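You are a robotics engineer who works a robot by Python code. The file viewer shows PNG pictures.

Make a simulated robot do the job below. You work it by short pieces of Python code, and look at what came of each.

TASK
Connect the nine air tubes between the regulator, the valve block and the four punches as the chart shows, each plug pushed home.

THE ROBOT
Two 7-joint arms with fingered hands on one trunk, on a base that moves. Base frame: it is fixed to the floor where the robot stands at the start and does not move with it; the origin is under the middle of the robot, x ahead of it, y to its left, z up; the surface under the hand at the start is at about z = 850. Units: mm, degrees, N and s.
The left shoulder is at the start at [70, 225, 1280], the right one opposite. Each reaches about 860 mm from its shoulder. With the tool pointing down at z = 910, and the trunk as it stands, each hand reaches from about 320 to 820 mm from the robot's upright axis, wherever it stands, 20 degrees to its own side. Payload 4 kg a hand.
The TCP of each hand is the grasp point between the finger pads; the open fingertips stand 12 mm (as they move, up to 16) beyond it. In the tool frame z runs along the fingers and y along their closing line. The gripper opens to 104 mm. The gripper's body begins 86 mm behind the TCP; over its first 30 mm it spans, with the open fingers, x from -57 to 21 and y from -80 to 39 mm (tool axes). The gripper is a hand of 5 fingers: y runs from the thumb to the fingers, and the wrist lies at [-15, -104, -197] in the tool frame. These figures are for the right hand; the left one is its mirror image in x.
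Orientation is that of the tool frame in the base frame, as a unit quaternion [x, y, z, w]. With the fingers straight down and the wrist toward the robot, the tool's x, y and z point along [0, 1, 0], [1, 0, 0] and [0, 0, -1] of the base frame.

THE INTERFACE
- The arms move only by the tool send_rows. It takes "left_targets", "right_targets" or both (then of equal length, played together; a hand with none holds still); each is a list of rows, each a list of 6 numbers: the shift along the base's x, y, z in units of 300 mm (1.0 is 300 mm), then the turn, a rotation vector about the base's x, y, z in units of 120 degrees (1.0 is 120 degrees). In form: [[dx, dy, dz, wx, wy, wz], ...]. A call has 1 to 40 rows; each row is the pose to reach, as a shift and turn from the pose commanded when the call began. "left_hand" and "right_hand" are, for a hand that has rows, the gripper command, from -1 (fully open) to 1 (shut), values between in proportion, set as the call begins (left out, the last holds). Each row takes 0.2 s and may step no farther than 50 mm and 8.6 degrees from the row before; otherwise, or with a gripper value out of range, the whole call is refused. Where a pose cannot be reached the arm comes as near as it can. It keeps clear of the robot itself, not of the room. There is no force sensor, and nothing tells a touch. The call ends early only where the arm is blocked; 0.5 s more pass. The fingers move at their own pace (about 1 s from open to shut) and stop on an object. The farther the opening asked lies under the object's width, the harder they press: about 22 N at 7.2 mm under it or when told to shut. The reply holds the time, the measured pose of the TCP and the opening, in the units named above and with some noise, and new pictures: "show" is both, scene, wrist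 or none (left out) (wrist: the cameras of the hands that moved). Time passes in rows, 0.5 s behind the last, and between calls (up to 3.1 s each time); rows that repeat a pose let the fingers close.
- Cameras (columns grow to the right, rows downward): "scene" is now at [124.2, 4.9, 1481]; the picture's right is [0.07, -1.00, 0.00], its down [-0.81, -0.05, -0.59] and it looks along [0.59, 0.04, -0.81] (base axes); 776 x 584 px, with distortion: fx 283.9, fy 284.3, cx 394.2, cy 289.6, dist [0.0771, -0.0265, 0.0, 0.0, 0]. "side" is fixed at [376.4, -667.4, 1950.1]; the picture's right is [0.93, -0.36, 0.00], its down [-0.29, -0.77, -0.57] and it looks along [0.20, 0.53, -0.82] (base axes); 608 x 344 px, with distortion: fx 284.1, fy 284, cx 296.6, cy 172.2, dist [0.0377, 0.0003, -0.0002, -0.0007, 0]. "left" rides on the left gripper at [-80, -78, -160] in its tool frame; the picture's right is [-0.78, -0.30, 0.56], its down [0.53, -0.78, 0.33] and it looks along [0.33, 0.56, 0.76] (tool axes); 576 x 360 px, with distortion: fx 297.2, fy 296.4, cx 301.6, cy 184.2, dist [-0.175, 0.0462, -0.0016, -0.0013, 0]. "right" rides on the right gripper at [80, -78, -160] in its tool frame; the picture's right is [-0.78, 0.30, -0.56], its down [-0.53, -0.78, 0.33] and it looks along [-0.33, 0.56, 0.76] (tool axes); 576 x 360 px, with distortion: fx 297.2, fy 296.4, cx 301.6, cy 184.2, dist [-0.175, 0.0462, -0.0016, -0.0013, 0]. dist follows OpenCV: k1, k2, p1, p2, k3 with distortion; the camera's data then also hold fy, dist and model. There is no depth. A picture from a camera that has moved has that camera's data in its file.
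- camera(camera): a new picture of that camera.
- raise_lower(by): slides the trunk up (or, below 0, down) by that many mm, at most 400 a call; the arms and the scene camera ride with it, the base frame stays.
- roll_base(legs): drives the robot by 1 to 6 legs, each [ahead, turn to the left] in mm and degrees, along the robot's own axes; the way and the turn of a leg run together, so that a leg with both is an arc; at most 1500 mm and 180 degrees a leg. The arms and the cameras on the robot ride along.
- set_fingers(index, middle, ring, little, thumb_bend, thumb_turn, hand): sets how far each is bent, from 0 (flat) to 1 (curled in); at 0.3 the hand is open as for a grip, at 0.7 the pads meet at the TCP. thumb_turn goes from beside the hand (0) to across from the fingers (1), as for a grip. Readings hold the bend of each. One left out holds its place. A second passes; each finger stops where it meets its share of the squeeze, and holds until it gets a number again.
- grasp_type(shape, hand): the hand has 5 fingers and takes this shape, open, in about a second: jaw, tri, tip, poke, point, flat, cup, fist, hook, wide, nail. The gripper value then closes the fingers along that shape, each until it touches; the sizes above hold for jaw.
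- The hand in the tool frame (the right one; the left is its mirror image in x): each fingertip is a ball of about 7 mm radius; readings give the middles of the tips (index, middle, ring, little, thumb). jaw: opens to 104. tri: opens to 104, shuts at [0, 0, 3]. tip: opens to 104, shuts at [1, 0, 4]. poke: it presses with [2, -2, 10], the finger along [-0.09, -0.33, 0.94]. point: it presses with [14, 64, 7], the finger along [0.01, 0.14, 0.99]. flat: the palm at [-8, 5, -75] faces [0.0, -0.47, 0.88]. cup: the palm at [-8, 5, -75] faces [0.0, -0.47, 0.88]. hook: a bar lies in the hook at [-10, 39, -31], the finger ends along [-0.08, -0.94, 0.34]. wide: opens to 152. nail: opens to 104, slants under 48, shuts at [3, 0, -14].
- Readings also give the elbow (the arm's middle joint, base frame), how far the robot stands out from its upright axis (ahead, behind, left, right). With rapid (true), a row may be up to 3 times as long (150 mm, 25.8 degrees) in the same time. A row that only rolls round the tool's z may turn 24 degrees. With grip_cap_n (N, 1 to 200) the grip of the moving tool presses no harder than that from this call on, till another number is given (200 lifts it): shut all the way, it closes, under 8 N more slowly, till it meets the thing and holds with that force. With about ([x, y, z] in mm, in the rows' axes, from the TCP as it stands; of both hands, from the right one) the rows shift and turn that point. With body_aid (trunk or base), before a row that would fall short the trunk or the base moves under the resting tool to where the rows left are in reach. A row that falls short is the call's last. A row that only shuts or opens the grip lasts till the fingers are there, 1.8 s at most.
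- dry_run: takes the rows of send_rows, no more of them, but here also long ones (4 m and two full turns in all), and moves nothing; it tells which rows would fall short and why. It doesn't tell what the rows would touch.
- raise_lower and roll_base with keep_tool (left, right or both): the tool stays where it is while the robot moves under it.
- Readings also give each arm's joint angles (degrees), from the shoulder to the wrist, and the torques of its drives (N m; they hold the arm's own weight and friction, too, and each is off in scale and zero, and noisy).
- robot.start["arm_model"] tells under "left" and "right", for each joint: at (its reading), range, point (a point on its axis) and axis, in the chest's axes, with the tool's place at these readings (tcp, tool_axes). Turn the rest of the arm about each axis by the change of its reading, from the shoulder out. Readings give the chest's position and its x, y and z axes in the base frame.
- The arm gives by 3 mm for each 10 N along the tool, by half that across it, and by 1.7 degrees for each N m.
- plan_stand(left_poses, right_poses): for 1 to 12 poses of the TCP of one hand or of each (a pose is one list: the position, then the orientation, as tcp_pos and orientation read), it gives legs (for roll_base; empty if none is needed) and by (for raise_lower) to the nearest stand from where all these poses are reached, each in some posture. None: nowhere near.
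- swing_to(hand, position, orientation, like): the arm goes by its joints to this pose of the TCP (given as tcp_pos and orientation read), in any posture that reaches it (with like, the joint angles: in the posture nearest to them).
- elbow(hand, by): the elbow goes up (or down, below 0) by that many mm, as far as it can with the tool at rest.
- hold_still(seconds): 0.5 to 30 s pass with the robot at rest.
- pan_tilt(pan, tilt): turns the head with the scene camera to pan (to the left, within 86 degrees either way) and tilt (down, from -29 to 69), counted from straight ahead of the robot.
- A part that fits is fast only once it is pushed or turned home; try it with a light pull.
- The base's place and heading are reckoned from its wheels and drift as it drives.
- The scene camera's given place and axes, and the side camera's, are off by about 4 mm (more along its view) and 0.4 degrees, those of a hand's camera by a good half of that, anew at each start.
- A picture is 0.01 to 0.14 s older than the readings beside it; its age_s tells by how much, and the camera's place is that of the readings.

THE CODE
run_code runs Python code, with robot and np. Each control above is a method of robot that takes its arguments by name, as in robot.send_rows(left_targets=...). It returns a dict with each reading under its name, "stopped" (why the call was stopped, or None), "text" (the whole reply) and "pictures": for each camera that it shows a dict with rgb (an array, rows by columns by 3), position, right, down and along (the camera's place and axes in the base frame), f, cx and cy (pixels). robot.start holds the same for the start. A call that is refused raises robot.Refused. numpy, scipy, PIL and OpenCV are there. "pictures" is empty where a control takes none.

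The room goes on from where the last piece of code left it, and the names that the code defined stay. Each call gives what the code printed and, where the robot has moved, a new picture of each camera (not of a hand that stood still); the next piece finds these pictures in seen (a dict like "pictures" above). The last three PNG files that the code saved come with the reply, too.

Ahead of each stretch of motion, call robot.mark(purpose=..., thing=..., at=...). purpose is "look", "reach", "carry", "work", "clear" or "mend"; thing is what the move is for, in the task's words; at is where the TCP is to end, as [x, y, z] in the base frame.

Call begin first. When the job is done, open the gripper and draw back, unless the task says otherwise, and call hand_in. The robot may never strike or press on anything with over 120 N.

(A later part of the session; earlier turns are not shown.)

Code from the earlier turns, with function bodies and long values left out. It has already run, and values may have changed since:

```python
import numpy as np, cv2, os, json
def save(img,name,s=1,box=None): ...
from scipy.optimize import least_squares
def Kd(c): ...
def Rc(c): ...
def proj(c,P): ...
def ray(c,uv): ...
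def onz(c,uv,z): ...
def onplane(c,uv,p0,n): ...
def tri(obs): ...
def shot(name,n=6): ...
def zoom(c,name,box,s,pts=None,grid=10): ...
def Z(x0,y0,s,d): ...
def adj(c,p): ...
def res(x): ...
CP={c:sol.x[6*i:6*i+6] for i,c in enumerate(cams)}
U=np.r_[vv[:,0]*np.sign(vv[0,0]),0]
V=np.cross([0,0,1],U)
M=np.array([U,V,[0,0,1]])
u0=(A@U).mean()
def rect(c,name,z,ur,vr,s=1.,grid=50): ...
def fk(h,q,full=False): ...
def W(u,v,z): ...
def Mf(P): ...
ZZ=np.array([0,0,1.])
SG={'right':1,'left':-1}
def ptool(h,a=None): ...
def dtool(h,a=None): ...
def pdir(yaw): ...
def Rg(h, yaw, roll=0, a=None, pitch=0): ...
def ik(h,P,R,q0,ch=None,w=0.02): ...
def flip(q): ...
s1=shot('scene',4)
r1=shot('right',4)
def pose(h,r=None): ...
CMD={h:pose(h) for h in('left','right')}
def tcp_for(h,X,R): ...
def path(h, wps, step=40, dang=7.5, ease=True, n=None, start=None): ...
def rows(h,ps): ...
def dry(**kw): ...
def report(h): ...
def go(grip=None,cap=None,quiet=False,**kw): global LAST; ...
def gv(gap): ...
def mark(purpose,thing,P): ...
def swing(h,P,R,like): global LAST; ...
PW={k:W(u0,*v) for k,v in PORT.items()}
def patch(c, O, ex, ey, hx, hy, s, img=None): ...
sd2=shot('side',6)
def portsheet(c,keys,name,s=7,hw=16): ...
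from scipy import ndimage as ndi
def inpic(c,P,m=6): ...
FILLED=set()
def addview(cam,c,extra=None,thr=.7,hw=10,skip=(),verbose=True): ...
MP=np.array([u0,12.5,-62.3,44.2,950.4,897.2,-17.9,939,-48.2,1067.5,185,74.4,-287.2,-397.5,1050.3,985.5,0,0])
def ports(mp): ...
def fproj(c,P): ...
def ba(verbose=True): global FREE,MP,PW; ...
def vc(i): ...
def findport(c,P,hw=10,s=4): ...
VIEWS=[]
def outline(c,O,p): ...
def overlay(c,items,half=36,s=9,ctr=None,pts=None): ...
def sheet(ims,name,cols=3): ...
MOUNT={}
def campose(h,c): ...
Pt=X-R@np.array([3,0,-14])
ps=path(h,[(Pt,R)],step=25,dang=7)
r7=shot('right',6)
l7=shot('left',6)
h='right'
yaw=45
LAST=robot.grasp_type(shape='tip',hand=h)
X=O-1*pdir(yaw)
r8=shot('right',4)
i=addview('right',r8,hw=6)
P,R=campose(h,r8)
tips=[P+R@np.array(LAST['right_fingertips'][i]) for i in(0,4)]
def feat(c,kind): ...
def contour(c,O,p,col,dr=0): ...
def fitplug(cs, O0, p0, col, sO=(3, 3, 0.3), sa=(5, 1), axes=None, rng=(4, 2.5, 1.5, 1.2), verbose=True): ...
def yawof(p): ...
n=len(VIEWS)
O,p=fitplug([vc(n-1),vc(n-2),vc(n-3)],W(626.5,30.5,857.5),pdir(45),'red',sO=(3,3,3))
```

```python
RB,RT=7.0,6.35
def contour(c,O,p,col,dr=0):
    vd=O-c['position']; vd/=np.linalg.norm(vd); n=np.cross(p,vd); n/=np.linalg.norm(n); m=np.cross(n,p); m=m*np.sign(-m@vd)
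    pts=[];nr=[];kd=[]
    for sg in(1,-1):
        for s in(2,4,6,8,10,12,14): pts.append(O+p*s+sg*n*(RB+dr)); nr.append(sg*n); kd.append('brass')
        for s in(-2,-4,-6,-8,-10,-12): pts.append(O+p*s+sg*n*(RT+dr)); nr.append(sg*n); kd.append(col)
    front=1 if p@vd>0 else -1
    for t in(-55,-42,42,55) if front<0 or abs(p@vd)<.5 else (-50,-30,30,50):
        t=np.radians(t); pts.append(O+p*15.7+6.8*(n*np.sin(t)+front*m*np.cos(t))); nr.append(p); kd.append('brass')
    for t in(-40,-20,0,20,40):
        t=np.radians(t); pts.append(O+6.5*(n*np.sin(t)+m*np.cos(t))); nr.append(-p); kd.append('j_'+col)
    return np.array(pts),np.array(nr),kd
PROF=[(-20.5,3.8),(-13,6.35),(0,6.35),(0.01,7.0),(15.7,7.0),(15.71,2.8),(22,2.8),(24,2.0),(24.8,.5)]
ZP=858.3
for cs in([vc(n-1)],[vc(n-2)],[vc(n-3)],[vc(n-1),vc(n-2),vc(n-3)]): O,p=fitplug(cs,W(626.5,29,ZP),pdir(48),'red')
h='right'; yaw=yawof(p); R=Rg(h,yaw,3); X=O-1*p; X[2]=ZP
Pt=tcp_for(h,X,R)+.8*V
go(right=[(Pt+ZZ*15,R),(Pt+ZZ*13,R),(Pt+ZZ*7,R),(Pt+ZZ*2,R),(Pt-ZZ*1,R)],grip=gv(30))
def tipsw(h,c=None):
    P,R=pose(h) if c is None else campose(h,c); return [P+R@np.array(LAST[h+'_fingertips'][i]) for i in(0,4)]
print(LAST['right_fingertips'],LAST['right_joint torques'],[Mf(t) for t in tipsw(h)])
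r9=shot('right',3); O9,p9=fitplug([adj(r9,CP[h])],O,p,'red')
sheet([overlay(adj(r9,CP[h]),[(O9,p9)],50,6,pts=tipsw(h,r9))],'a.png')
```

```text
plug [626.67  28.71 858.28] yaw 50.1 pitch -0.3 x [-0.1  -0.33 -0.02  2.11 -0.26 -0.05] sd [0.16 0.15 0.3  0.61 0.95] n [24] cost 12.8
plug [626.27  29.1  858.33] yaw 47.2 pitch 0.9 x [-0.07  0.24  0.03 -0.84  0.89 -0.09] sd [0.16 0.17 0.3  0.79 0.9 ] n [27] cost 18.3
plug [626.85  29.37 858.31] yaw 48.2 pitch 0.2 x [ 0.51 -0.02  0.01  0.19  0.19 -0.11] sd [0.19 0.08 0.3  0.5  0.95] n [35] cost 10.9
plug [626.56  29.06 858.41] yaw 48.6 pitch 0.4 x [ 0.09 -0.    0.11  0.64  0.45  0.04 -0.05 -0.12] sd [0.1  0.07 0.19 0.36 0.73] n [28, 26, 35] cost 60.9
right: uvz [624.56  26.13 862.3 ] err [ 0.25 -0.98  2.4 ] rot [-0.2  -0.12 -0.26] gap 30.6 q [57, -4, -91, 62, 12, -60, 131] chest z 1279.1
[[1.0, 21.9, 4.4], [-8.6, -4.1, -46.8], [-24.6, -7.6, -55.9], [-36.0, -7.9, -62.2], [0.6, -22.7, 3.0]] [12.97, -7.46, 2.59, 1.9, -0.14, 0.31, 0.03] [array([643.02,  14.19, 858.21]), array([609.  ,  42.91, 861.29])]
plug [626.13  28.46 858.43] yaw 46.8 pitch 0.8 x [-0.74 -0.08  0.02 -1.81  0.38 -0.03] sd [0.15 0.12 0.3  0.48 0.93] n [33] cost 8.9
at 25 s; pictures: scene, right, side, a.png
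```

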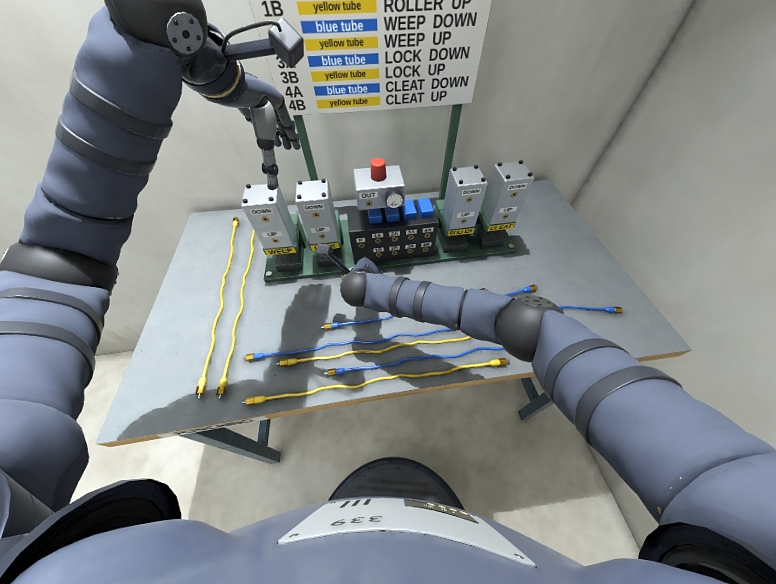

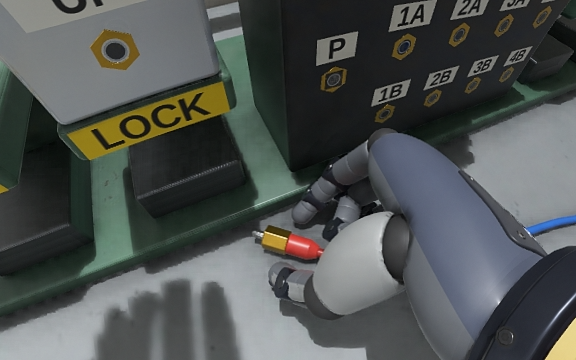

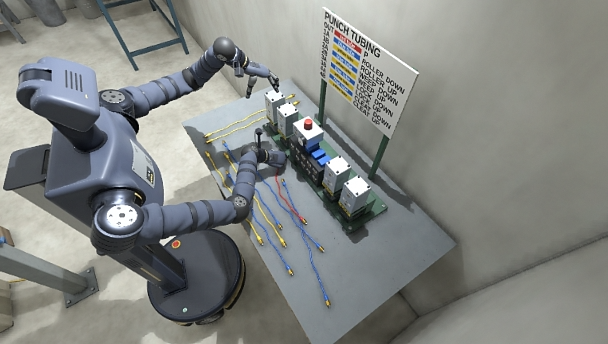

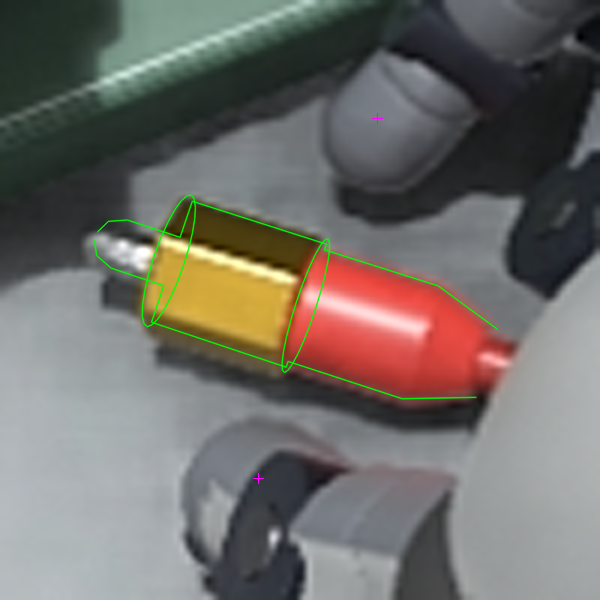

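```python
h='right'; R=Rg(h,47.5,-1.5); Pc=CMD[h][0]-ZZ*1.0+.6*V
go(right=[(Pc,R)]*4,grip=1)
print(LAST['right_fingertips'],LAST['right_joint torques'],[Mf(t) for t in tipsw(h)])
def inhand(h,c,col,O0=None,p0=None,verbose=True,sO=(3,.7,3),sa=(6,6)):
    P,R=campose(h,c); ax=np.array([ptool(h),[0,1.,0],dtool(h)])
    ft=np.array(LAST[h+'_fingertips']); mid=ft[0]*.53+ft[4]*.47
    O0=mid if O0 is None else O0; p0=ax[0] if p0 is None else p0
    O,p=fitplug([adj(c,CP[h])],P+R@O0,R@p0,col,sO=sO,sa=sa,axes=ax@R.T,verbose=False)
    Ot=R.T@(O-P); pt=R.T@p
    if verbose: print(h,'in hand (p,y,d): joint',ax@Ot,'dir deg',np.degrees((ax@pt)[1:]),'| index',ax@ft[0],'thumb',ax@ft[4],'px',proj(adj(c,CP[h]),[O-10*p,O+15*p]).ravel())
    return Ot,pt,O,p
ca=shot('right',3); Ot,pt,Oa,pa=inhand(h,ca,'red'); ta=tipsw(h,ca)
go(right=[(Pc+ZZ*8,R),(Pc+ZZ*16,R),(Pc+ZZ*24,R)])
cb=shot('right',3); Ot,pt,Ob,pb=inhand(h,cb,'red'); tb=tipsw(h,cb)
LAST=robot.hold_still(seconds=2); print(report(h))
cc=shot('right',3); Ot,pt,Oc,pc=inhand(h,cc,'red'); tc=tipsw(h,cc)
sheet([overlay(adj(c,CP[h]),[(o,p)],42,6,ctr=campose(h,c)[0],pts=t) for c,o,p,t in((ca,Oa,pa,ta),(cb,Ob,pb,tb),(cc,Oc,pc,tc))],'a.png')
```

```text
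right: uvz [623.25  29.9  862.8 ] err [-1.07  2.2   3.9 ] rot [0.53 0.09 0.06] gap 7.4 q [57, -6, -94, 62, 8, -62, 135] chest z 1279.3
[[0.7, 12.2, 4.4], [-8.6, -4.1, -46.8], [-24.6, -7.6, -55.9], [-36.0, -7.9, -62.2], [1.3, -15.7, 4.0]] [13.53, -5.31, 2.8, 0.28, -0.43, -0.13, -0.04] [array([634.4 ,  23.93, 859.84]), array([613.98,  42.95, 859.99])]
right in hand (p,y,d): joint [ 3.65 -1.23  6.18] dir deg [-3.8  1.1] | index [ 3.1 12.2  3.2] thumb [  3.36 -15.7    2.53] px [304.51 245.77 267.6  237.87]
right: uvz [623.67  27.66 883.6 ] err [-0.64 -0.05  0.7 ] rot [ 0.16  0.16 -0.12] gap 7.9 q [58, -5, -92, 66, 9, -65, 133] chest z 1280.8
right in hand (p,y,d): joint [ 4.93 -0.73  6.04] dir deg [-12.99  -2.41] | index [ 3.96 11.5   1.99] thumb [  1.93 -12.7    2.06] px [303.18 242.61 265.14 239.3 ]
right: uvz [625.1   27.65 882.8 ] err [ 0.79 -0.06 -0.1 ] rot [0.24 0.15 0.06] gap 7.8 q [58, -5, -92, 66, 9, -65, 133] chest z 1280.8
right in hand (p,y,d): joint [ 5.24 -0.77  5.19] dir deg [-9.49 -2.44] | index [ 3.96 11.5   1.99] thumb [  2.83 -13.2    1.43] px [302.64 242.87 264.79 237.38]
at 29 s; pictures: scene, right, side, a.png
```

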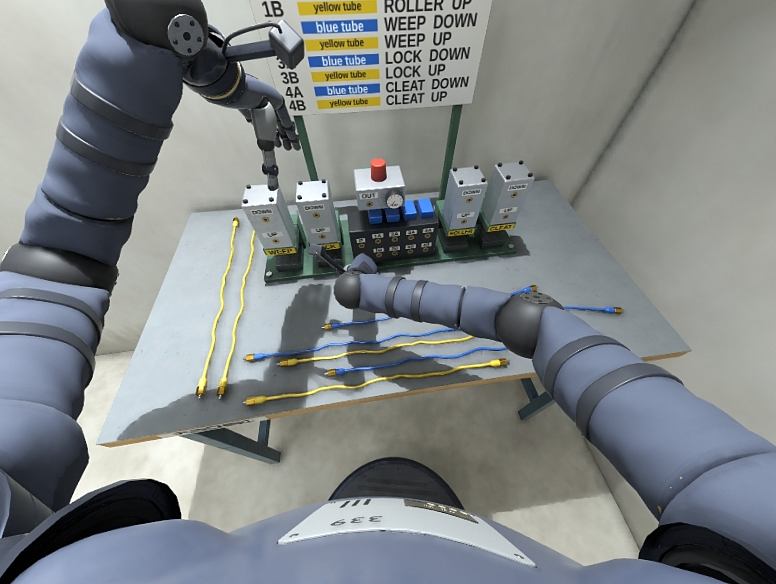

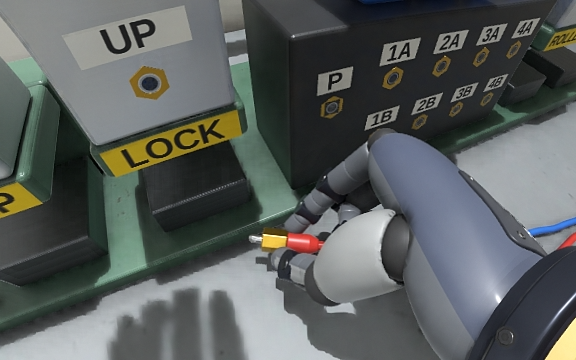

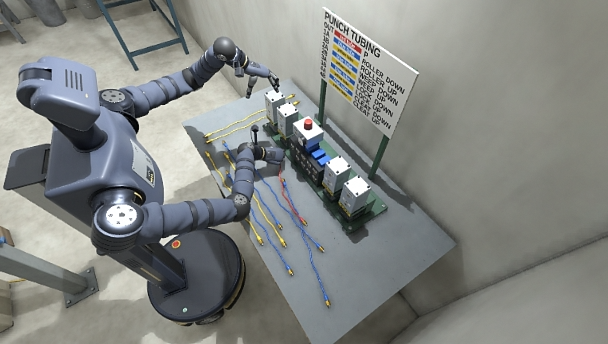

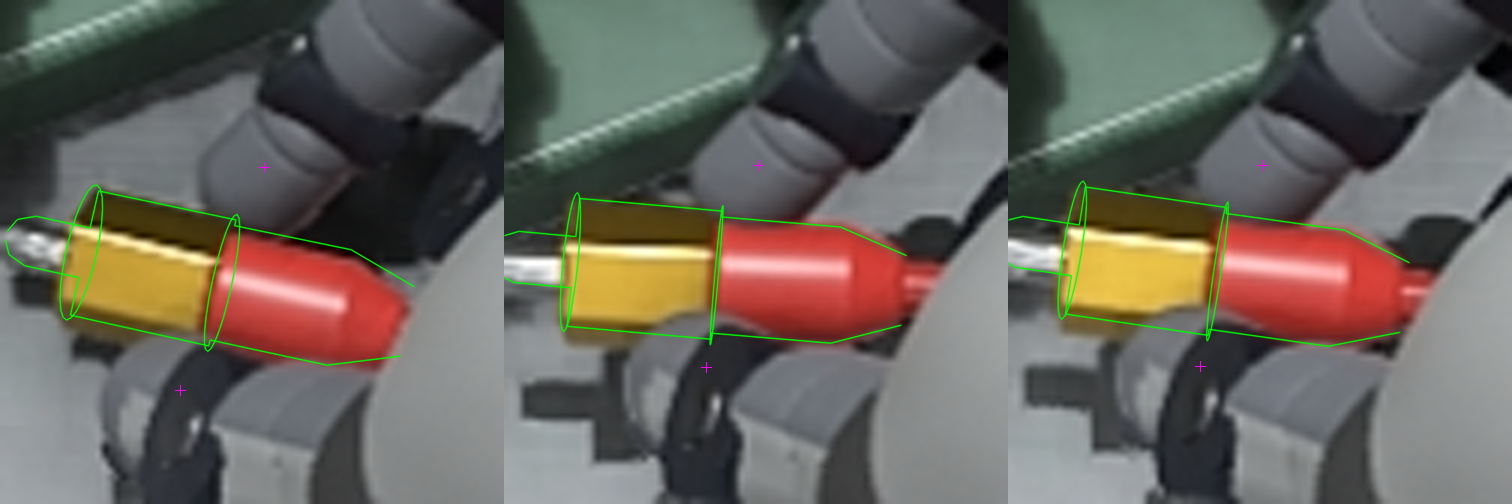

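```python
cs1=adj(s1,CP['scene']); cr=adj(r1,CP['right']); Rr=Rc(cr)
def boxpts(ctr,hs): return np.array([[a,b,c] for a in(-1,1) for b in(-1,1) for c in(-1,1)])*hs+ctr
E=[(i,j) for i in range(8) for j in range(i) if bin(i^j).count('1')==1]
def drawbox(im,c,pts,x0,y0,s,col=(0,255,0)):
    q=((proj(c,pts)-[x0,y0]+.5)*s).astype(int)
    for i,j in E: cv2.line(im,tuple(map(int,q[i])),tuple(map(int,q[j])),col,1)
im=zoom(s1,None,(505,0,625,90),7,grid=0)
pts=cr['position']+boxpts(np.array([0,0,-14]),np.array([21,21,12]))@Rr
drawbox(im,cs1,pts,505,0,7)
im2=zoom(sd2,None,(255,170,315,225),11,grid=0); cr2=vc(6); drawbox(im2,adj(sd2,CP['side']),cr2['position']+boxpts(np.array([0,0,-14]),np.array([21,21,12]))@Rc(cr2),255,170,11)
sheet([im,im2],'a.png')
def setframe():
    global U,V,M,u0
    a=np.radians(MP[1]); U=np.array([np.cos(a),np.sin(a),0]); V=np.cross(ZZ,U); M=np.array([U,V,ZZ]); u0=MP[0]
setframe()
BOX={'block':(u0,770,-223,4,863,989),'reg':(u0,750,-131,-25,1052,1103),'gauge':(u0-21,u0,-127,-87,1056,1096),'knob':(694,724,-92,-62,1103,1141),'sol':(690,760,-210,-48,989,1010),'plate':(652,860,-468,254,850,863)}
for k,v in zip('WLRC',MP[10:14]): BOX[k]=(u0,741,v-35,v+35,945,1096); BOX[k+'die']=(680,760,v-33,v+33,863,945)
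def drawM(c,name,box,s):
    im=zoom(c,None,box,s,grid=0)
    for b in BOX.values():
        b=np.array(b).reshape(3,2); drawbox(im,c,boxpts(b.mean(1),(b[:,1]-b[:,0])/2)@M,box[0],box[1],s)
    return im
sheet([drawM(vc(6),None,(130,0,430,200),3),drawM(vc(2),None,(330,20,576,220),3)],'b.png')
```

```text
at 29 s; pictures: a.png, b.png
```

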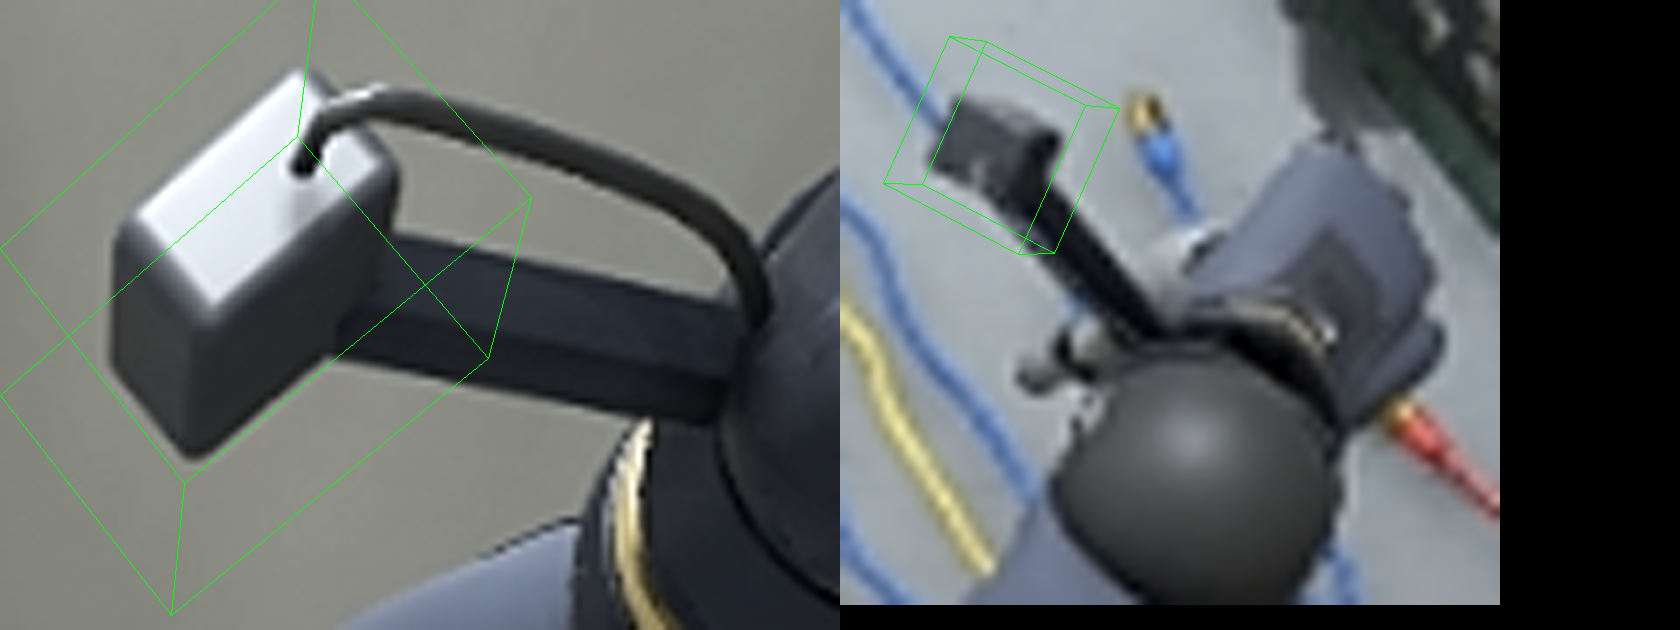

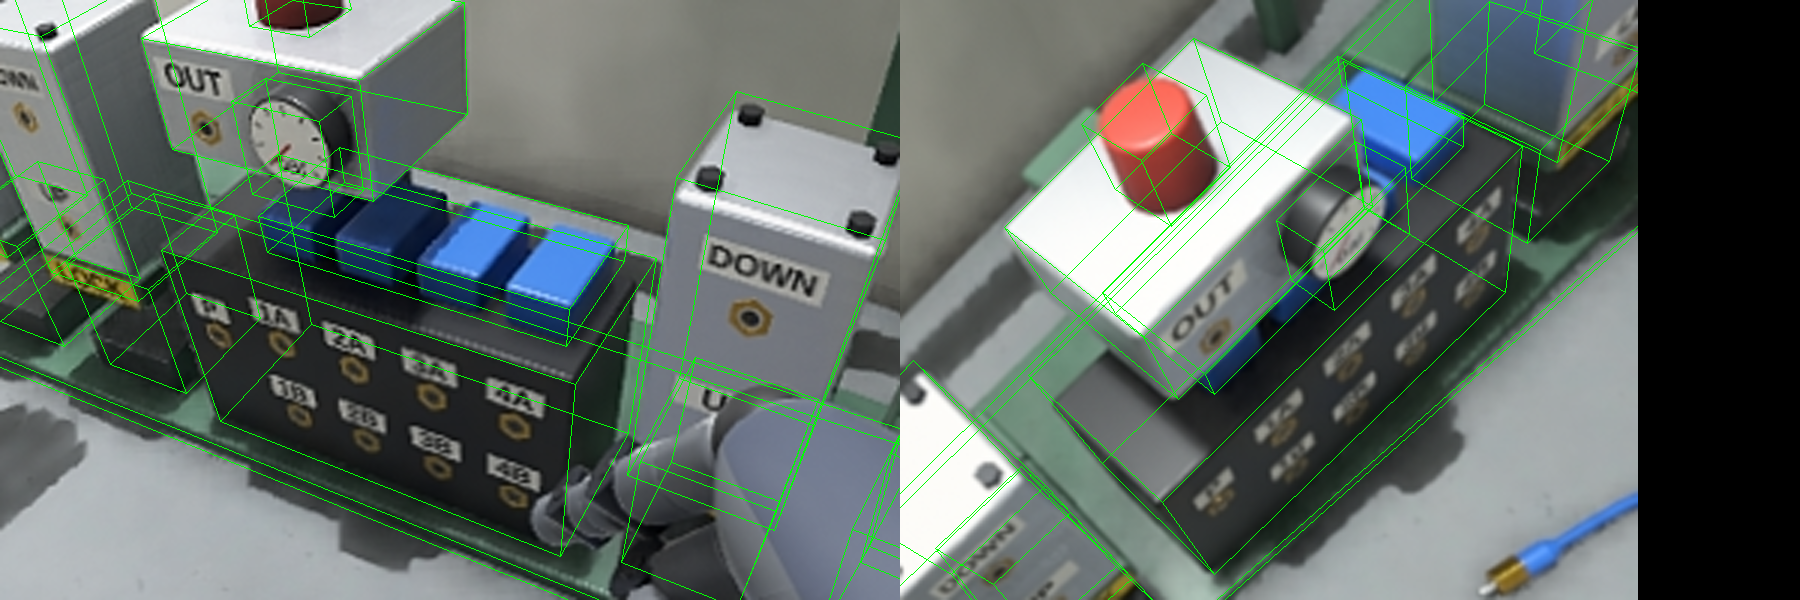

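```python
h='right'; O=W(585,35,ZP+1.5); R=Rg(h,62,0,35)
mark('mend','red tube plug, set down to grip anew',O)
Pt=tcp_for(h,O,R)
go(right=path(h,[(Pt+ZZ*14,R),(Pt+ZZ*1,R)],step=14,dang=5))
R2=Rg(h,70,0,10)
ps=[(Pt+ZZ*1,R)]*2+path(h,[(Pt+ZZ*22,R),(W(575,35,915),R2)],start=(Pt+ZZ*1,R),step=25)
go(right=ps,grip=gv(34))
LAST=robot.grasp_type(shape='tri',hand=h); print(LAST['right_fingertips'],LAST['right_bend'])
c=shot('right',4); i=addview('right',c,hw=6); ba(False)
rect(vc(i),'a.png',ZP,(520,660),(-80,100),5,20);
```

```text
right: uvz [583.41  31.88 861.7 ] err [-0.39 -0.86 -1.7 ] rot [ 0.17 -0.16  0.03] gap 9.2 q [58, 3, -96, 75, 10, -55, 128] chest z 1280.8
right: uvz [573.95  34.92 915.1 ] err [-1.05 -0.08  0.1 ] rot [0.06 0.22 0.09] gap 31.8 q [66, -5, -92, 72, 30, -75, 97] chest z 1281.1
[[7.7, 54.7, 4.4], [-9.9, 51.2, 4.0], [-25.3, -7.3, -55.9], [-36.4, -8.4, -62.0], [0.2, -58.6, 1.7]] [0.33, 0.37, 0.95, 0.96, 0.34, 0.98]
right 7 {'A1': [2.0, 0.1], 'A2': [1.7, 0.1], 'A3': [1.5, 0.1], 'A4': [1.4, 0.1], 'P': [2.0, 0.0], 'OUT': [1.9, -0.1], 'LU': [2.2, 0.0]}
at 35 s; pictures: scene, right, side, a.png
```

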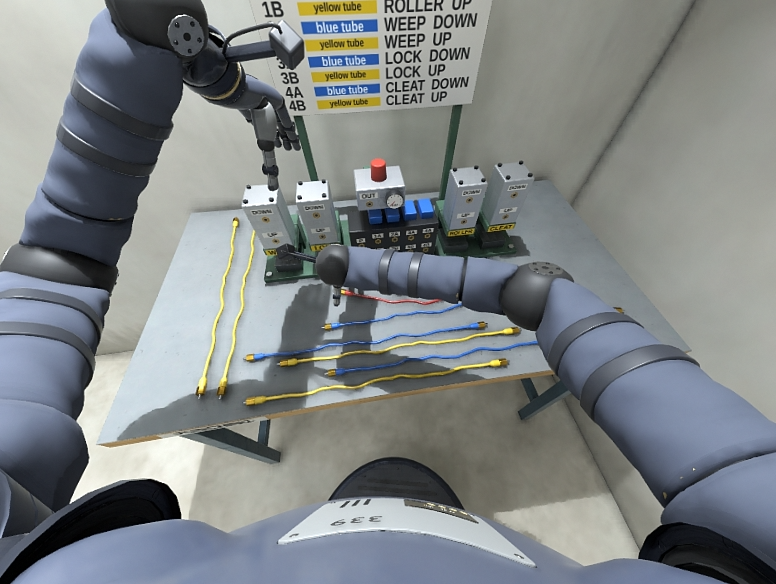

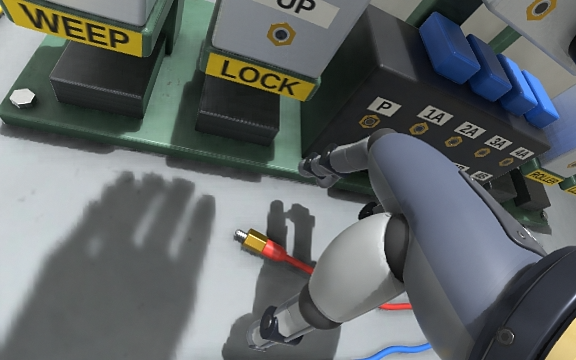

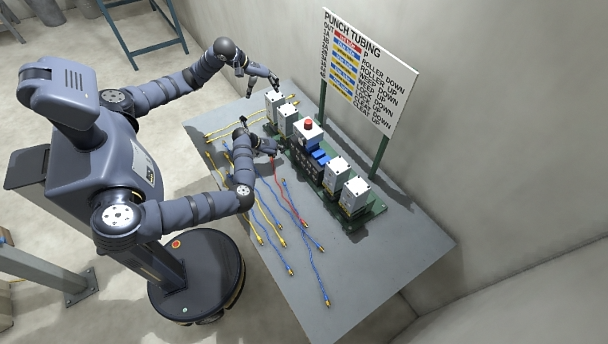

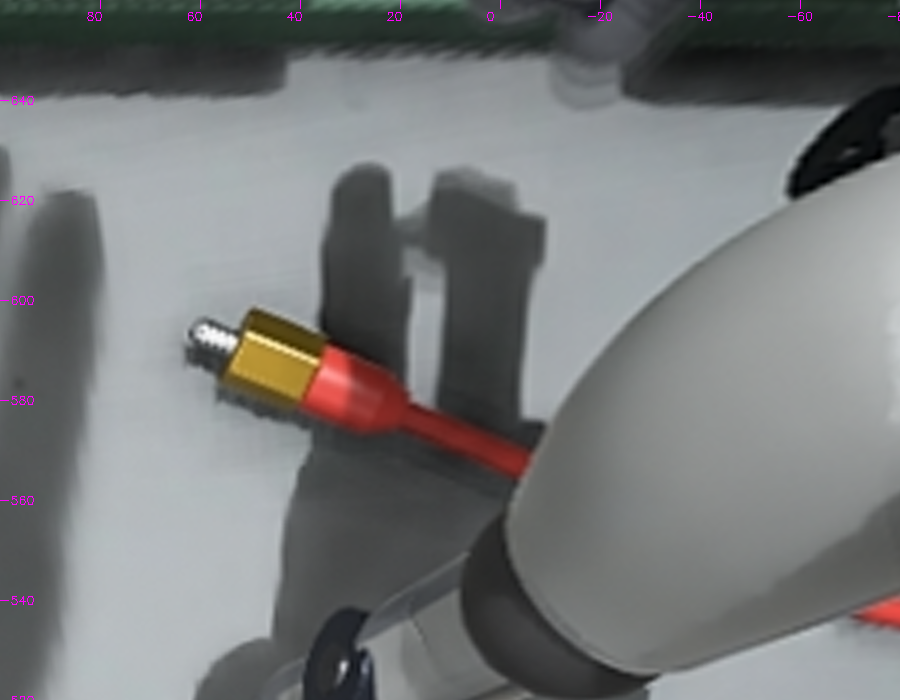

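```python
TILT=8
TIPC={'right':np.array([0.3,0,4.0]),'left':np.array([-0.3,0,4.0])}
RB=7.3
def handspheres(h):
    t,Rm=MOUNT['right']; cam=np.array([78,-77,-156.4])-12*Rm[2]
    S=[(*(cam+a*7*Rm[0]+b*3*Rm[1]),15.5) for a in(-1,1) for b in(-1,1)]
    S+=[(*(cam+(np.array([15,-85,-172])-cam)*f),9) for f in(.25,.45,.65,.85)]
    S+=[(-15,-104,-197,37),(-15,-80,-165,37),(-15,-62,-141,36),(-5,-35,-118,26),(-30,-35,-118,26),(0,-5,-98,21),(-36,-5,-98,21),(-18,-5,-98,21)]
    S+=[(11,25,-78,11),(-9,28,-78,11),(-28,25,-80,11),(-46,18,-86,11),(9,33,-35,9),(-10,35,-35,9),(8,24,-12,8),(-10,25,-12,8),(7,13,4,7),(-9.5,13,4,7)]
    S+=[(-27,27,-35,9),(-26,-2,-38,8),(-42,18,-48,8),(-38,-4,-48,8),(0,-15,3,9),(2,-28,-17,10),(6,-38,-52,13),(8,-30,-78,17)]
    S=np.array(S,float); S[:,0]*=SG[h]; return S
HS={h:handspheres(h) for h in SG}
def clear(h,P,R,top=3,skip=()):
    C=(P+HS[h][:,:3]@R.T)@M.T; out=[]; B=dict(BOX)
    for k in FILLED:
        q=Mf(PW[k]); B['plug'+k]=(u0-38,u0,q[1]-7,q[1]+7,q[2]-7,q[2]+7)
    for k,b in B.items():
        if k in skip: continue
        b=np.array(b).reshape(3,2); d=np.linalg.norm(np.maximum(np.maximum(b[:,0]-C,C-b[:,1]),0),axis=1)-HS[h][:,3]
        j=d.argmin(); out.append((round(float(d[j]),1),k,int(j)))
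    return sorted(out)[:top]
for k,rolls in(('P',(15,25,35)),('OUT',(15,25,35)),('B1',(5,55,65)),('B2',(45,55)),('B3',(30,40)),('B4',(20,30)),('A1',(5,25,45)),('A2',(25,35,45))):
    for ro in rolls:
        R=Rg('right',0,ro); print(k,ro,clear('right',tcp_for('right',PW[k]-U*19,R),R))
h='right'; O,p=fitplug([vc(i)],W(585,37,ZP),pdir(67),'red')
mark('reach','red tube, left plug',O)
R=Rg(h,yawof(p),-1); X=O-3*p; X[2]=ZP; Pt=tcp_for(h,X,R)
go(right=path(h,[(Pt+ZZ*25,R),(Pt+ZZ*4,R)],n=6)+[(Pt-ZZ*.5,R)],grip=gv(32))
print(LAST['right_fingertips'],LAST['right_joint torques'],[Mf(t) for t in tipsw(h)])
c=shot('right',3); O9,p9=fitplug([adj(c,CP[h])],O,p,'red')
sheet([overlay(adj(c,CP[h]),[(O9,p9)],50,6,pts=tipsw(h,c))],'a.png')
```

```text
P 15 [(5.3, 'block', 24), (14.9, 'reg', 13), (24.3, 'L', 1)]
P 25 [(5.3, 'block', 24), (15.2, 'reg', 11), (18.1, 'gauge', 13)]
P 35 [(-13.1, 'knob', 2), (5.3, 'block', 24), (8.1, 'gauge', 11)]
OUT 15 [(-8.2, 'gauge', 20), (5.5, 'reg', 24), (32.1, 'knob', 20)]
OUT 25 [(-9.0, 'gauge', 20), (5.5, 'reg', 24), (32.6, 'knob', 33)]
OUT 35 [(-9.0, 'gauge', 20), (5.5, 'reg', 24), (31.7, 'knob', 33)]
B1 5 [(5.3, 'block', 24), (9.3, 'reg', 2), (12.8, 'L', 1)]
B1 55 [(5.3, 'block', 24), (7.7, 'gauge', 9), (9.5, 'reg', 1)]
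B1 65 [(5.3, 'block', 24), (12.6, 'plate', 22), (22.2, 'sol', 2)]
B2 45 [(5.3, 'block', 24), (15.2, 'gauge', 10), (19.7, 'plate', 24)]
B2 55 [(5.3, 'block', 24), (17.3, 'plate', 22), (24.6, 'R', 2)]
B3 30 [(5.3, 'block', 24), (15.4, 'gauge', 9), (15.9, 'reg', 1)]
B3 40 [(5.3, 'block', 24), (20.6, 'plate', 24), (23.8, 'R', 16)]
B4 20 [(5.3, 'block', 24), (9.4, 'R', 16), (21.1, 'Rdie', 20)]
B4 30 [(5.3, 'block', 24), (8.8, 'R', 16), (19.4, 'Rdie', 20)]
A1 5 [(3.0, 'gauge', 13), (5.3, 'block', 24), (11.5, 'reg', 33)]
A1 25 [(-10.3, 'knob', 0), (-5.3, 'gauge', 11), (5.3, 'block', 24)]
A1 45 [(-5.8, 'gauge', 11), (5.3, 'block', 24), (14.9, 'reg', 33)]
A2 25 [(-5.8, 'gauge', 11), (-4.9, 'knob', 1), (5.3, 'block', 24)]
A2 35 [(-0.6, 'gauge', 10), (5.3, 'block', 24), (11.5, 'reg', 33)]
A2 45 [(5.3, 'block', 24), (13.3, 'gauge', 10), (17.5, 'reg', 33)]
plug [585.    38.09 858.31] yaw 66.1 pitch 0.4 x [ 1.01  0.43  0.01 -0.88  0.4  -0.11] sd [0.14 0.14 0.3  0.58 0.84] n [33] cost 12.5
right: uvz [581.67  34.63 862.3 ] err [-1.71  0.03  0.58] rot [ 0.07 -0.04  0.15] gap 29.3 q [62, -10, -94, 61, 25, -72, 100] chest z 1280.4
[[8.2, 22.1, 3.9], [-8.5, 20.5, 4.0], [-25.3, -7.3, -55.9], [-36.4, -8.4, -62.0], [0.1, -21.5, 3.1]] [14.36, -6.29, 3.44, 1.79, -0.49, 0.02, 0.1] [array([605.43,  33.65, 859.98]), array([562.25,  43.75, 858.87])]
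plug [584.56  38.06 858.31] yaw 69.6 pitch 0.3 x [-0.2   0.39  0.    3.46 -0.13  0.25] sd [0.17 0.17 0.3  0.64 0.91] n [33] cost 41.2
at 37 s; pictures: scene, right, side, a.png
```

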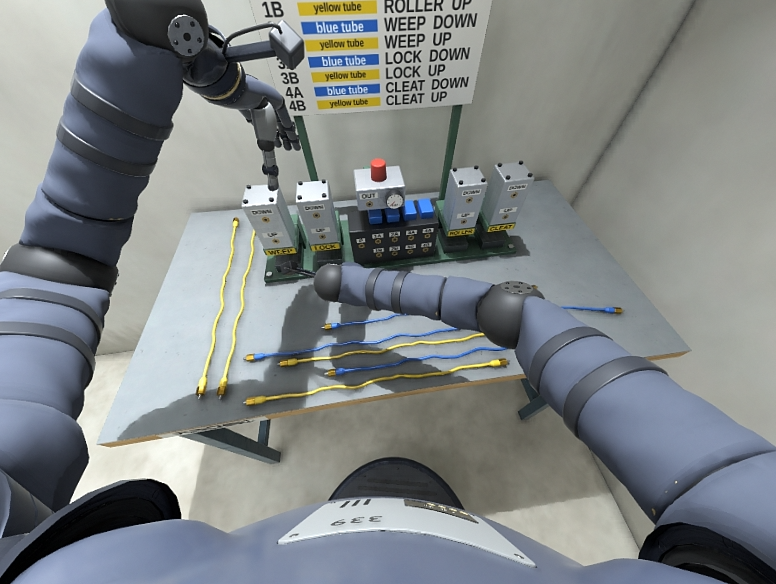

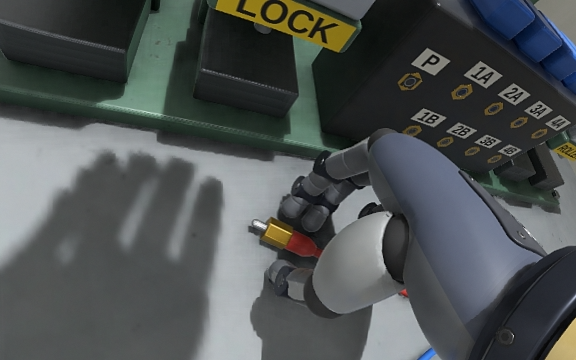

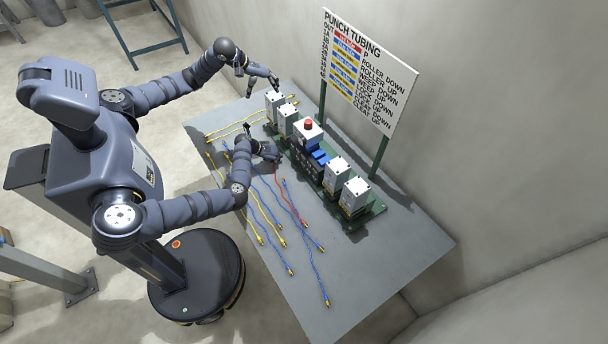

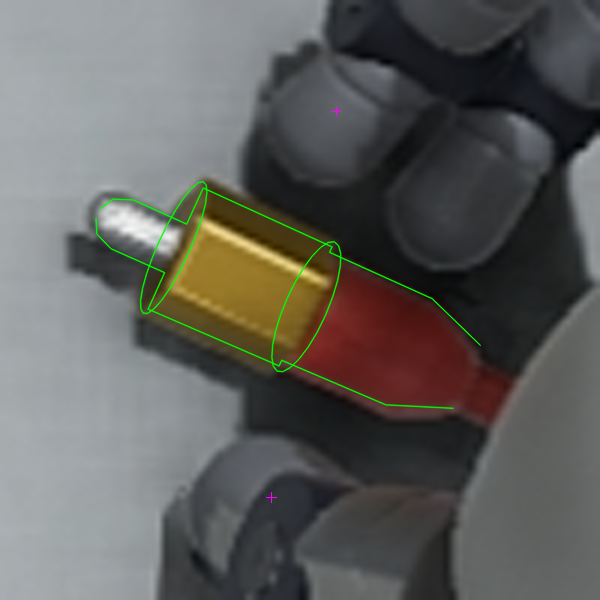

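```python
cc=adj(c,CP[h]); vd=O-cc['position']; nn=np.cross(p,vd); nn/=np.linalg.norm(nn)
for s,k in((8,'brass'),(-7,'red')):
    q=proj(cc,[O+p*s+nn*t for t in np.arange(-10,10.1,1)]); print(ndi.map_coordinates(feat(cc,k),[q[:,1],q[:,0]],order=1))
Pc,R=CMD[h]; Pc=Pc+1.0*U-.5*ZZ
go(right=[(Pc,R)]*4,grip=1)
print(LAST['right_fingertips'],LAST['right_joint torques'],[Mf(t) for t in tipsw(h)])
ca=shot('right',3); ta=tipsw(h,ca)
go(right=[(Pc+ZZ*8,R),(Pc+ZZ*16,R),(Pc+ZZ*26,R)])
print(LAST['right_fingertips'],LAST['right_bend'])
cb=shot('right',3); tb=tipsw(h,cb)
Ot=TIPC[h]+3*ptool(h)
def inw(h,c,Ot,pt): P,R=campose(h,c); return P+R@Ot,R@pt
sheet([overlay(adj(c,CP[h]),[inw(h,c,Ot,ptool(h))],42,7,ctr=campose(h,c)[0],pts=t) for c,t in((ca,ta),(cb,tb))],'a.png')
```

```text
[-0.01 -0.01  0.04  0.13  0.22  0.25  0.35  0.19  0.22  0.29  0.28  0.28  0.28  0.29  0.29  0.24  0.27  0.21  0.16  0.06 -0.01]
[-0.02 -0.02 -0.01  0.04  0.18  0.32  0.36  0.36  0.36  0.35  0.34  0.34  0.35  0.34  0.34  0.34  0.27  0.13  0.04 -0.01 -0.01]
right: uvz [584.06  33.89 863.1 ] err [-0.31 -0.71  1.88] rot [-0.18 -0.29 -0.04] gap 8.0 q [62, -10, -94, 61, 25, -72, 99] chest z 1280.4
[[9.6, 11.5, 3.9], [-7.8, 8.2, 4.5], [-25.0, -7.3, -54.7], [-36.2, -7.7, -61.0], [-1.5, -17.0, 4.1]] [12.11, -7.33, 2.51, 3.16, 0.55, 0.32, 0.02] [array([598.7 ,  38.39, 860.83]), array([568.25,  39.9 , 858.44])]
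right: uvz [584.34  34.65 888.3 ] err [-0.04  0.05  1.08] rot [ 0.03  0.07 -0.01] gap 7.0 q [63, -9, -92, 64, 26, -75, 98] chest z 1280.3
[[6.8, 10.4, 4.2], [-12.4, 8.2, 4.2], [-24.8, -5.8, -63.9], [-36.2, -7.1, -69.8], [-1.1, -13.5, 3.0]] [0.68, 0.69, 1.0, 1.0, 0.65, 1.0]
at 39 s; pictures: scene, right, side, a.png
```

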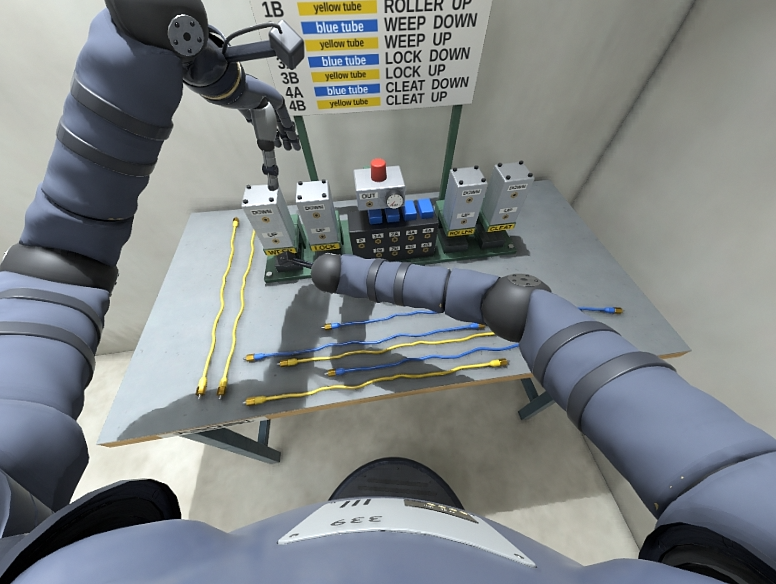

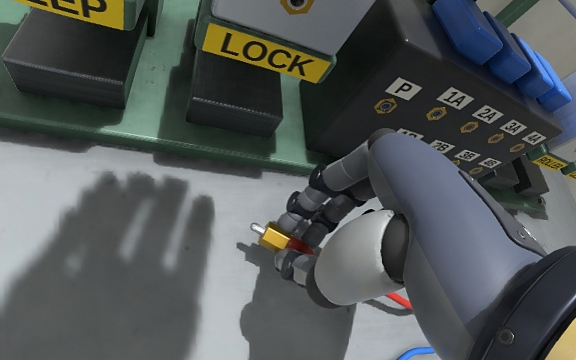

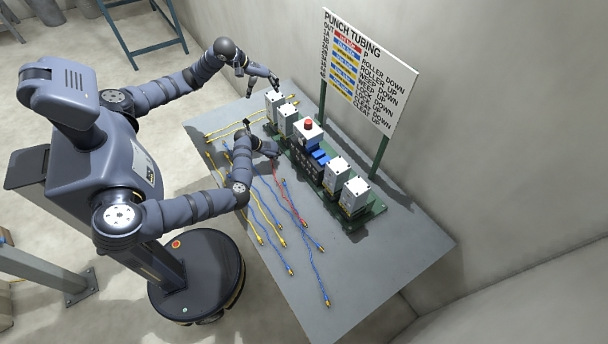

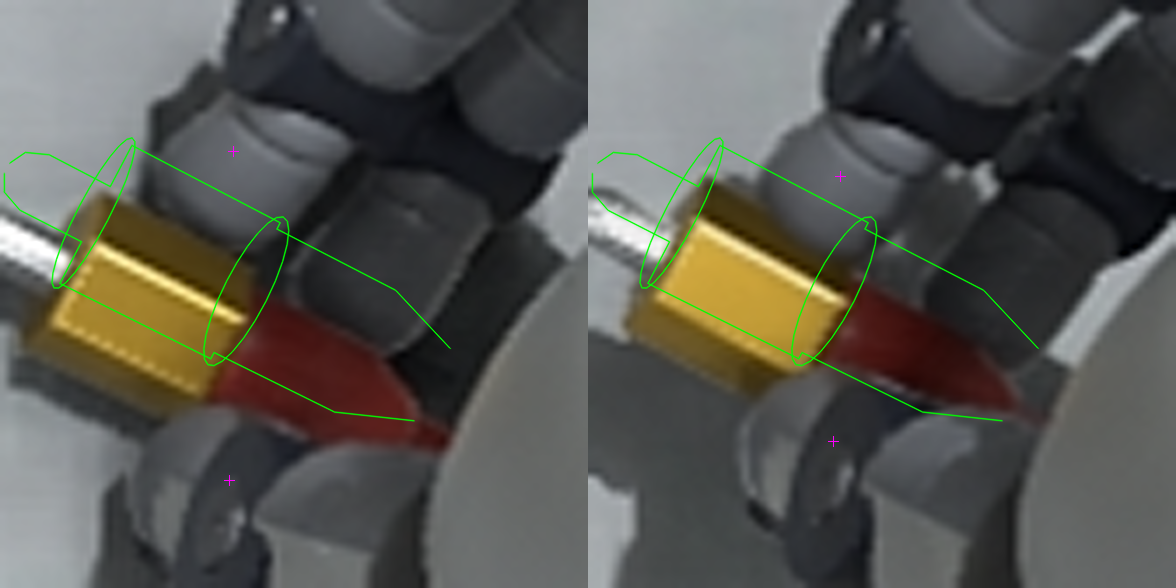

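```python
def feat(c,kind):
    key='g_'+kind
    if key not in c:
        im=c['rgb'].astype(np.float32); Rr,G,B=im[...,0],im[...,1],im[...,2]; S=Rr+G+B+45
        f={'brass':lambda:np.clip((Rr*.7+G*.3-B)/S,0,.2),'yellow':lambda:np.clip(((Rr+G)/2-B)/S,0,.22),'red':lambda:np.clip((Rr-(G+B)/2)/S,0,.3),'blue':lambda:np.clip((B-Rr)/S,0,.26),'j_red':lambda:np.clip((G-B)/S,0,.16),'j_blue':lambda:np.clip((Rr-B)/S,-.2,.2),'j_yellow':lambda:(Rr-G)/S*2-S/900}[kind]()
        c[key]=f
    return c[key]
RB,RT=7.45,6.55
PROF=[(-20.5,3.8),(-13,6.5),(0,6.5),(0.01,7.4),(15.7,7.4),(15.71,2.8),(22,2.8),(24,2.0),(24.8,.5)]
for k in (n-1,n-2,n-3): fitplug([vc(k)],W(626.5,29,ZP),pdir(48),'red')
fitplug([adj(c,CP[h])],W(585,38,ZP),pdir(67),'red'); fitplug([vc(i)],W(585,38,ZP),pdir(67),'red')
fitplug([vc(7),vc(6),vc(3),vc(2)],W(562,-108,858),pdir(79),'blue',sO=(3,3,3))
def inhand(h,c,col,O0=None,p0=None,verbose=True,sO=(3,.7,2),sa=(4,4),others=()):
    P,R=campose(h,c); ax=np.array([ptool(h),[0,1.,0],dtool(h)])
    ft=np.array(LAST[h+'_fingertips']); mid=TIPC[h]+3*ax[0]+1.5*ax[2]; mid[1]=(ft[0,1]+ft[1,1])/2*.55+ft[4,1]*.45-.8
    O0=mid if O0 is None else O0; p0=ax[0] if p0 is None else p0
    O,p=fitplug([adj(c,CP[h])]+list(others),P+R@O0,R@p0,col,sO=sO,sa=sa,axes=ax@R.T,verbose=verbose)
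    Ot=R.T@(O-P); pt=R.T@p
    if verbose: print(h,'in hand (p,y,d): joint',ax@Ot,'dir deg',np.degrees((ax@pt)[1:]),'| index',ax@ft[0],'middle',ax@ft[1],'thumb',ax@ft[4])
    return Ot,pt,O,p
Ot,pt,Ob,pb=inhand(h,cb,'red')
lb=shot('left',6); sb=shot('scene',6)
sheet([overlay(adj(cb,CP[h]),[(Ob,pb)],42,6),overlay(adj(lb,CP['left']),[(Ob,pb)],28,9),overlay(adj(sb,CP['scene']),[(Ob,pb)],21,12)],'a.png')
```

```text
plug [626.27  28.21 858.32] yaw 50.3 pitch 0.2 x [-0.74 -0.36  0.02  2.32  0.22 -0.03] sd [0.16 0.15 0.3  0.63 0.95] n [26] cost 23.9
plug [626.1   28.61 858.33] yaw 49.0 pitch 0.9 x [-0.56  0.04  0.03  0.96  0.92 -0.01] sd [0.14 0.17 0.3  0.72 0.84] n [28] cost 15.6
plug [626.75  28.26 858.31] yaw 48.3 pitch 0.3 x [-0.38 -0.68  0.01  0.29  0.32 -0.24] sd [0.19 0.09 0.3  0.56 0.95] n [35] cost 16.8
plug [584.48  37.83 858.31] yaw 69.2 pitch 0.0 x [-0.36  0.41  0.01  2.2   0.02  0.14] sd [0.15 0.17 0.3  0.61 0.88] n [35] cost 39.2
plug [585.    38.15 858.33] yaw 67.4 pitch 0.6 x [0.14 0.06 0.03 0.39 0.58 0.08] sd [0.14 0.14 0.3  0.57 0.84] n [35] cost 17.3
plug [ 561.66 -109.25  858.09] yaw 79.6 pitch -0.4 x [-1.29  0.09  0.09  0.56 -0.38  0.13  0.11  0.06 -0.21] sd [0.17 0.07 0.24 0.42 0.74] n [30, 33, 35, 34] cost 67.6
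plug [584.26  36.94 880.25] yaw 63.8 pitch -0.7 x [-1.66 -1.06  3.64  2.34  0.74  0.12] sd [0.31 0.52 1.22 0.89 1.53] n [28] cost 25.0
right in hand (p,y,d): joint [ 2.19 -2.82  9.06] dir deg [2.34 0.74] | index [ 7.32 10.4   3.21] middle [-11.69   8.2    5.88] thumb [ -0.67 -13.5    3.12]
at 39 s; pictures: a.png
```

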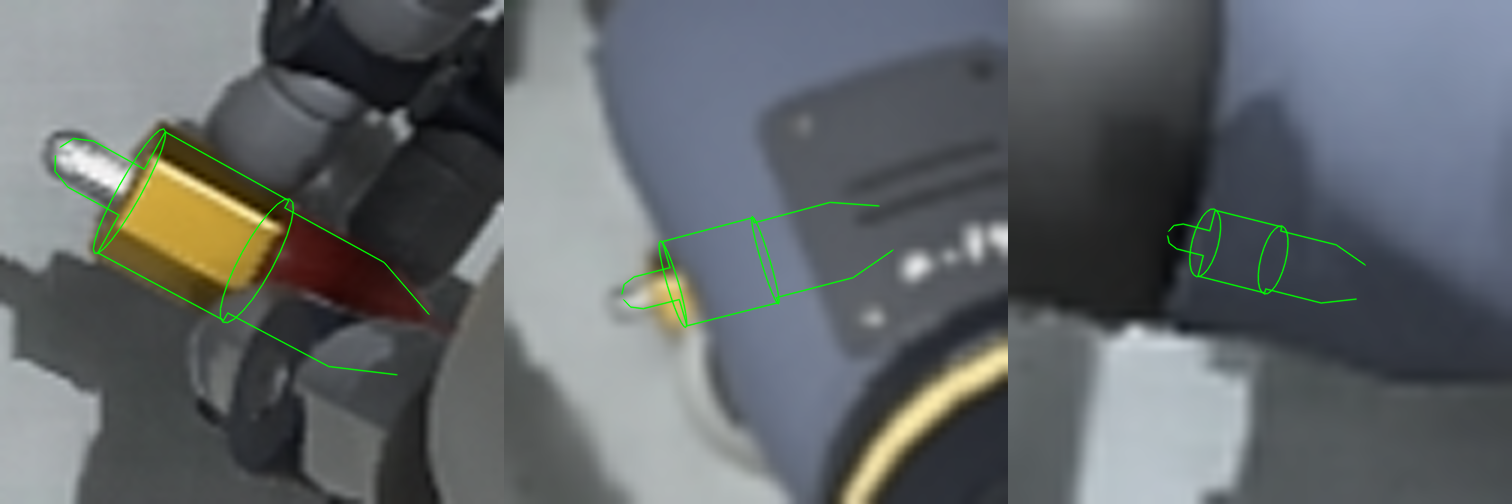

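```python
ax=np.array([ptool(h),[0,1.,0],dtool(h)])
for cx,nm in((c,'open'),(ca,'shut')):
    P,R=campose(h,cx); Oa,pa=fitplug([adj(cx,CP[h])],W(583,38,ZP),pdir(67),'red',sO=(3,3,.05),sa=(5,.3)); print(nm,ax@R.T@(Oa-P),np.degrees(ax@R.T@pa)[1:])
    if nm=='open': im0=overlay(adj(cx,CP[h]),[(Oa,pa)],34,8)
sheet([im0,overlay(adj(ca,CP[h]),[(Oa,pa)],34,8),overlay(adj(cb,CP[h]),[(Ob,pb)],34,8)],'a.png')
def billboard(c,O,p,s=12):
    vd=O-c['position']; n=np.cross(p,vd); n/=np.linalg.norm(n); im=patch(c,O+2*p,-p,n,28,14,s).copy(); m=im.shape[0]//2
    cv2.line(im,(0,m),(im.shape[1],m),(0,255,0),1)
    for t in(24.8,15.7,0,-13): X=int((30-t)*s); cv2.line(im,(X,m-8),(X,m+8),(0,255,0),1)
    return im
Oq,pq=fitplug([vc(i)],W(585,38,ZP),pdir(67),'red',verbose=False)
sheet([billboard(vc(i),Oq,pq),billboard(adj(c,CP[h]),Oq,pq),billboard(adj(ca,CP[h]),Oa,pa),billboard(adj(cb,CP[h]),Ob,pb)],'b.png',2)
```

```text
plug [584.51  37.81 858.3 ] yaw 69.2 pitch 0.0 x [ 0.41 -1.47  0.    2.2   0.    0.19] sd [0.12 0.1  0.05 0.53 0.3 ] n [35] cost 39.7
open [3.22 0.2  5.06] [-3.02 -0.16]
plug [584.21  38.83 858.3 ] yaw 64.2 pitch 0.0 x [ 1.24 -0.79  0.   -2.85  0.    0.17] sd [0.11 0.09 0.05 0.59 0.3 ] n [29] cost 22.9
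shut [ 3.71 -5.59  6.08] [ 2.03 -0.1 ]
at 39 s; pictures: a.png, b.png
```

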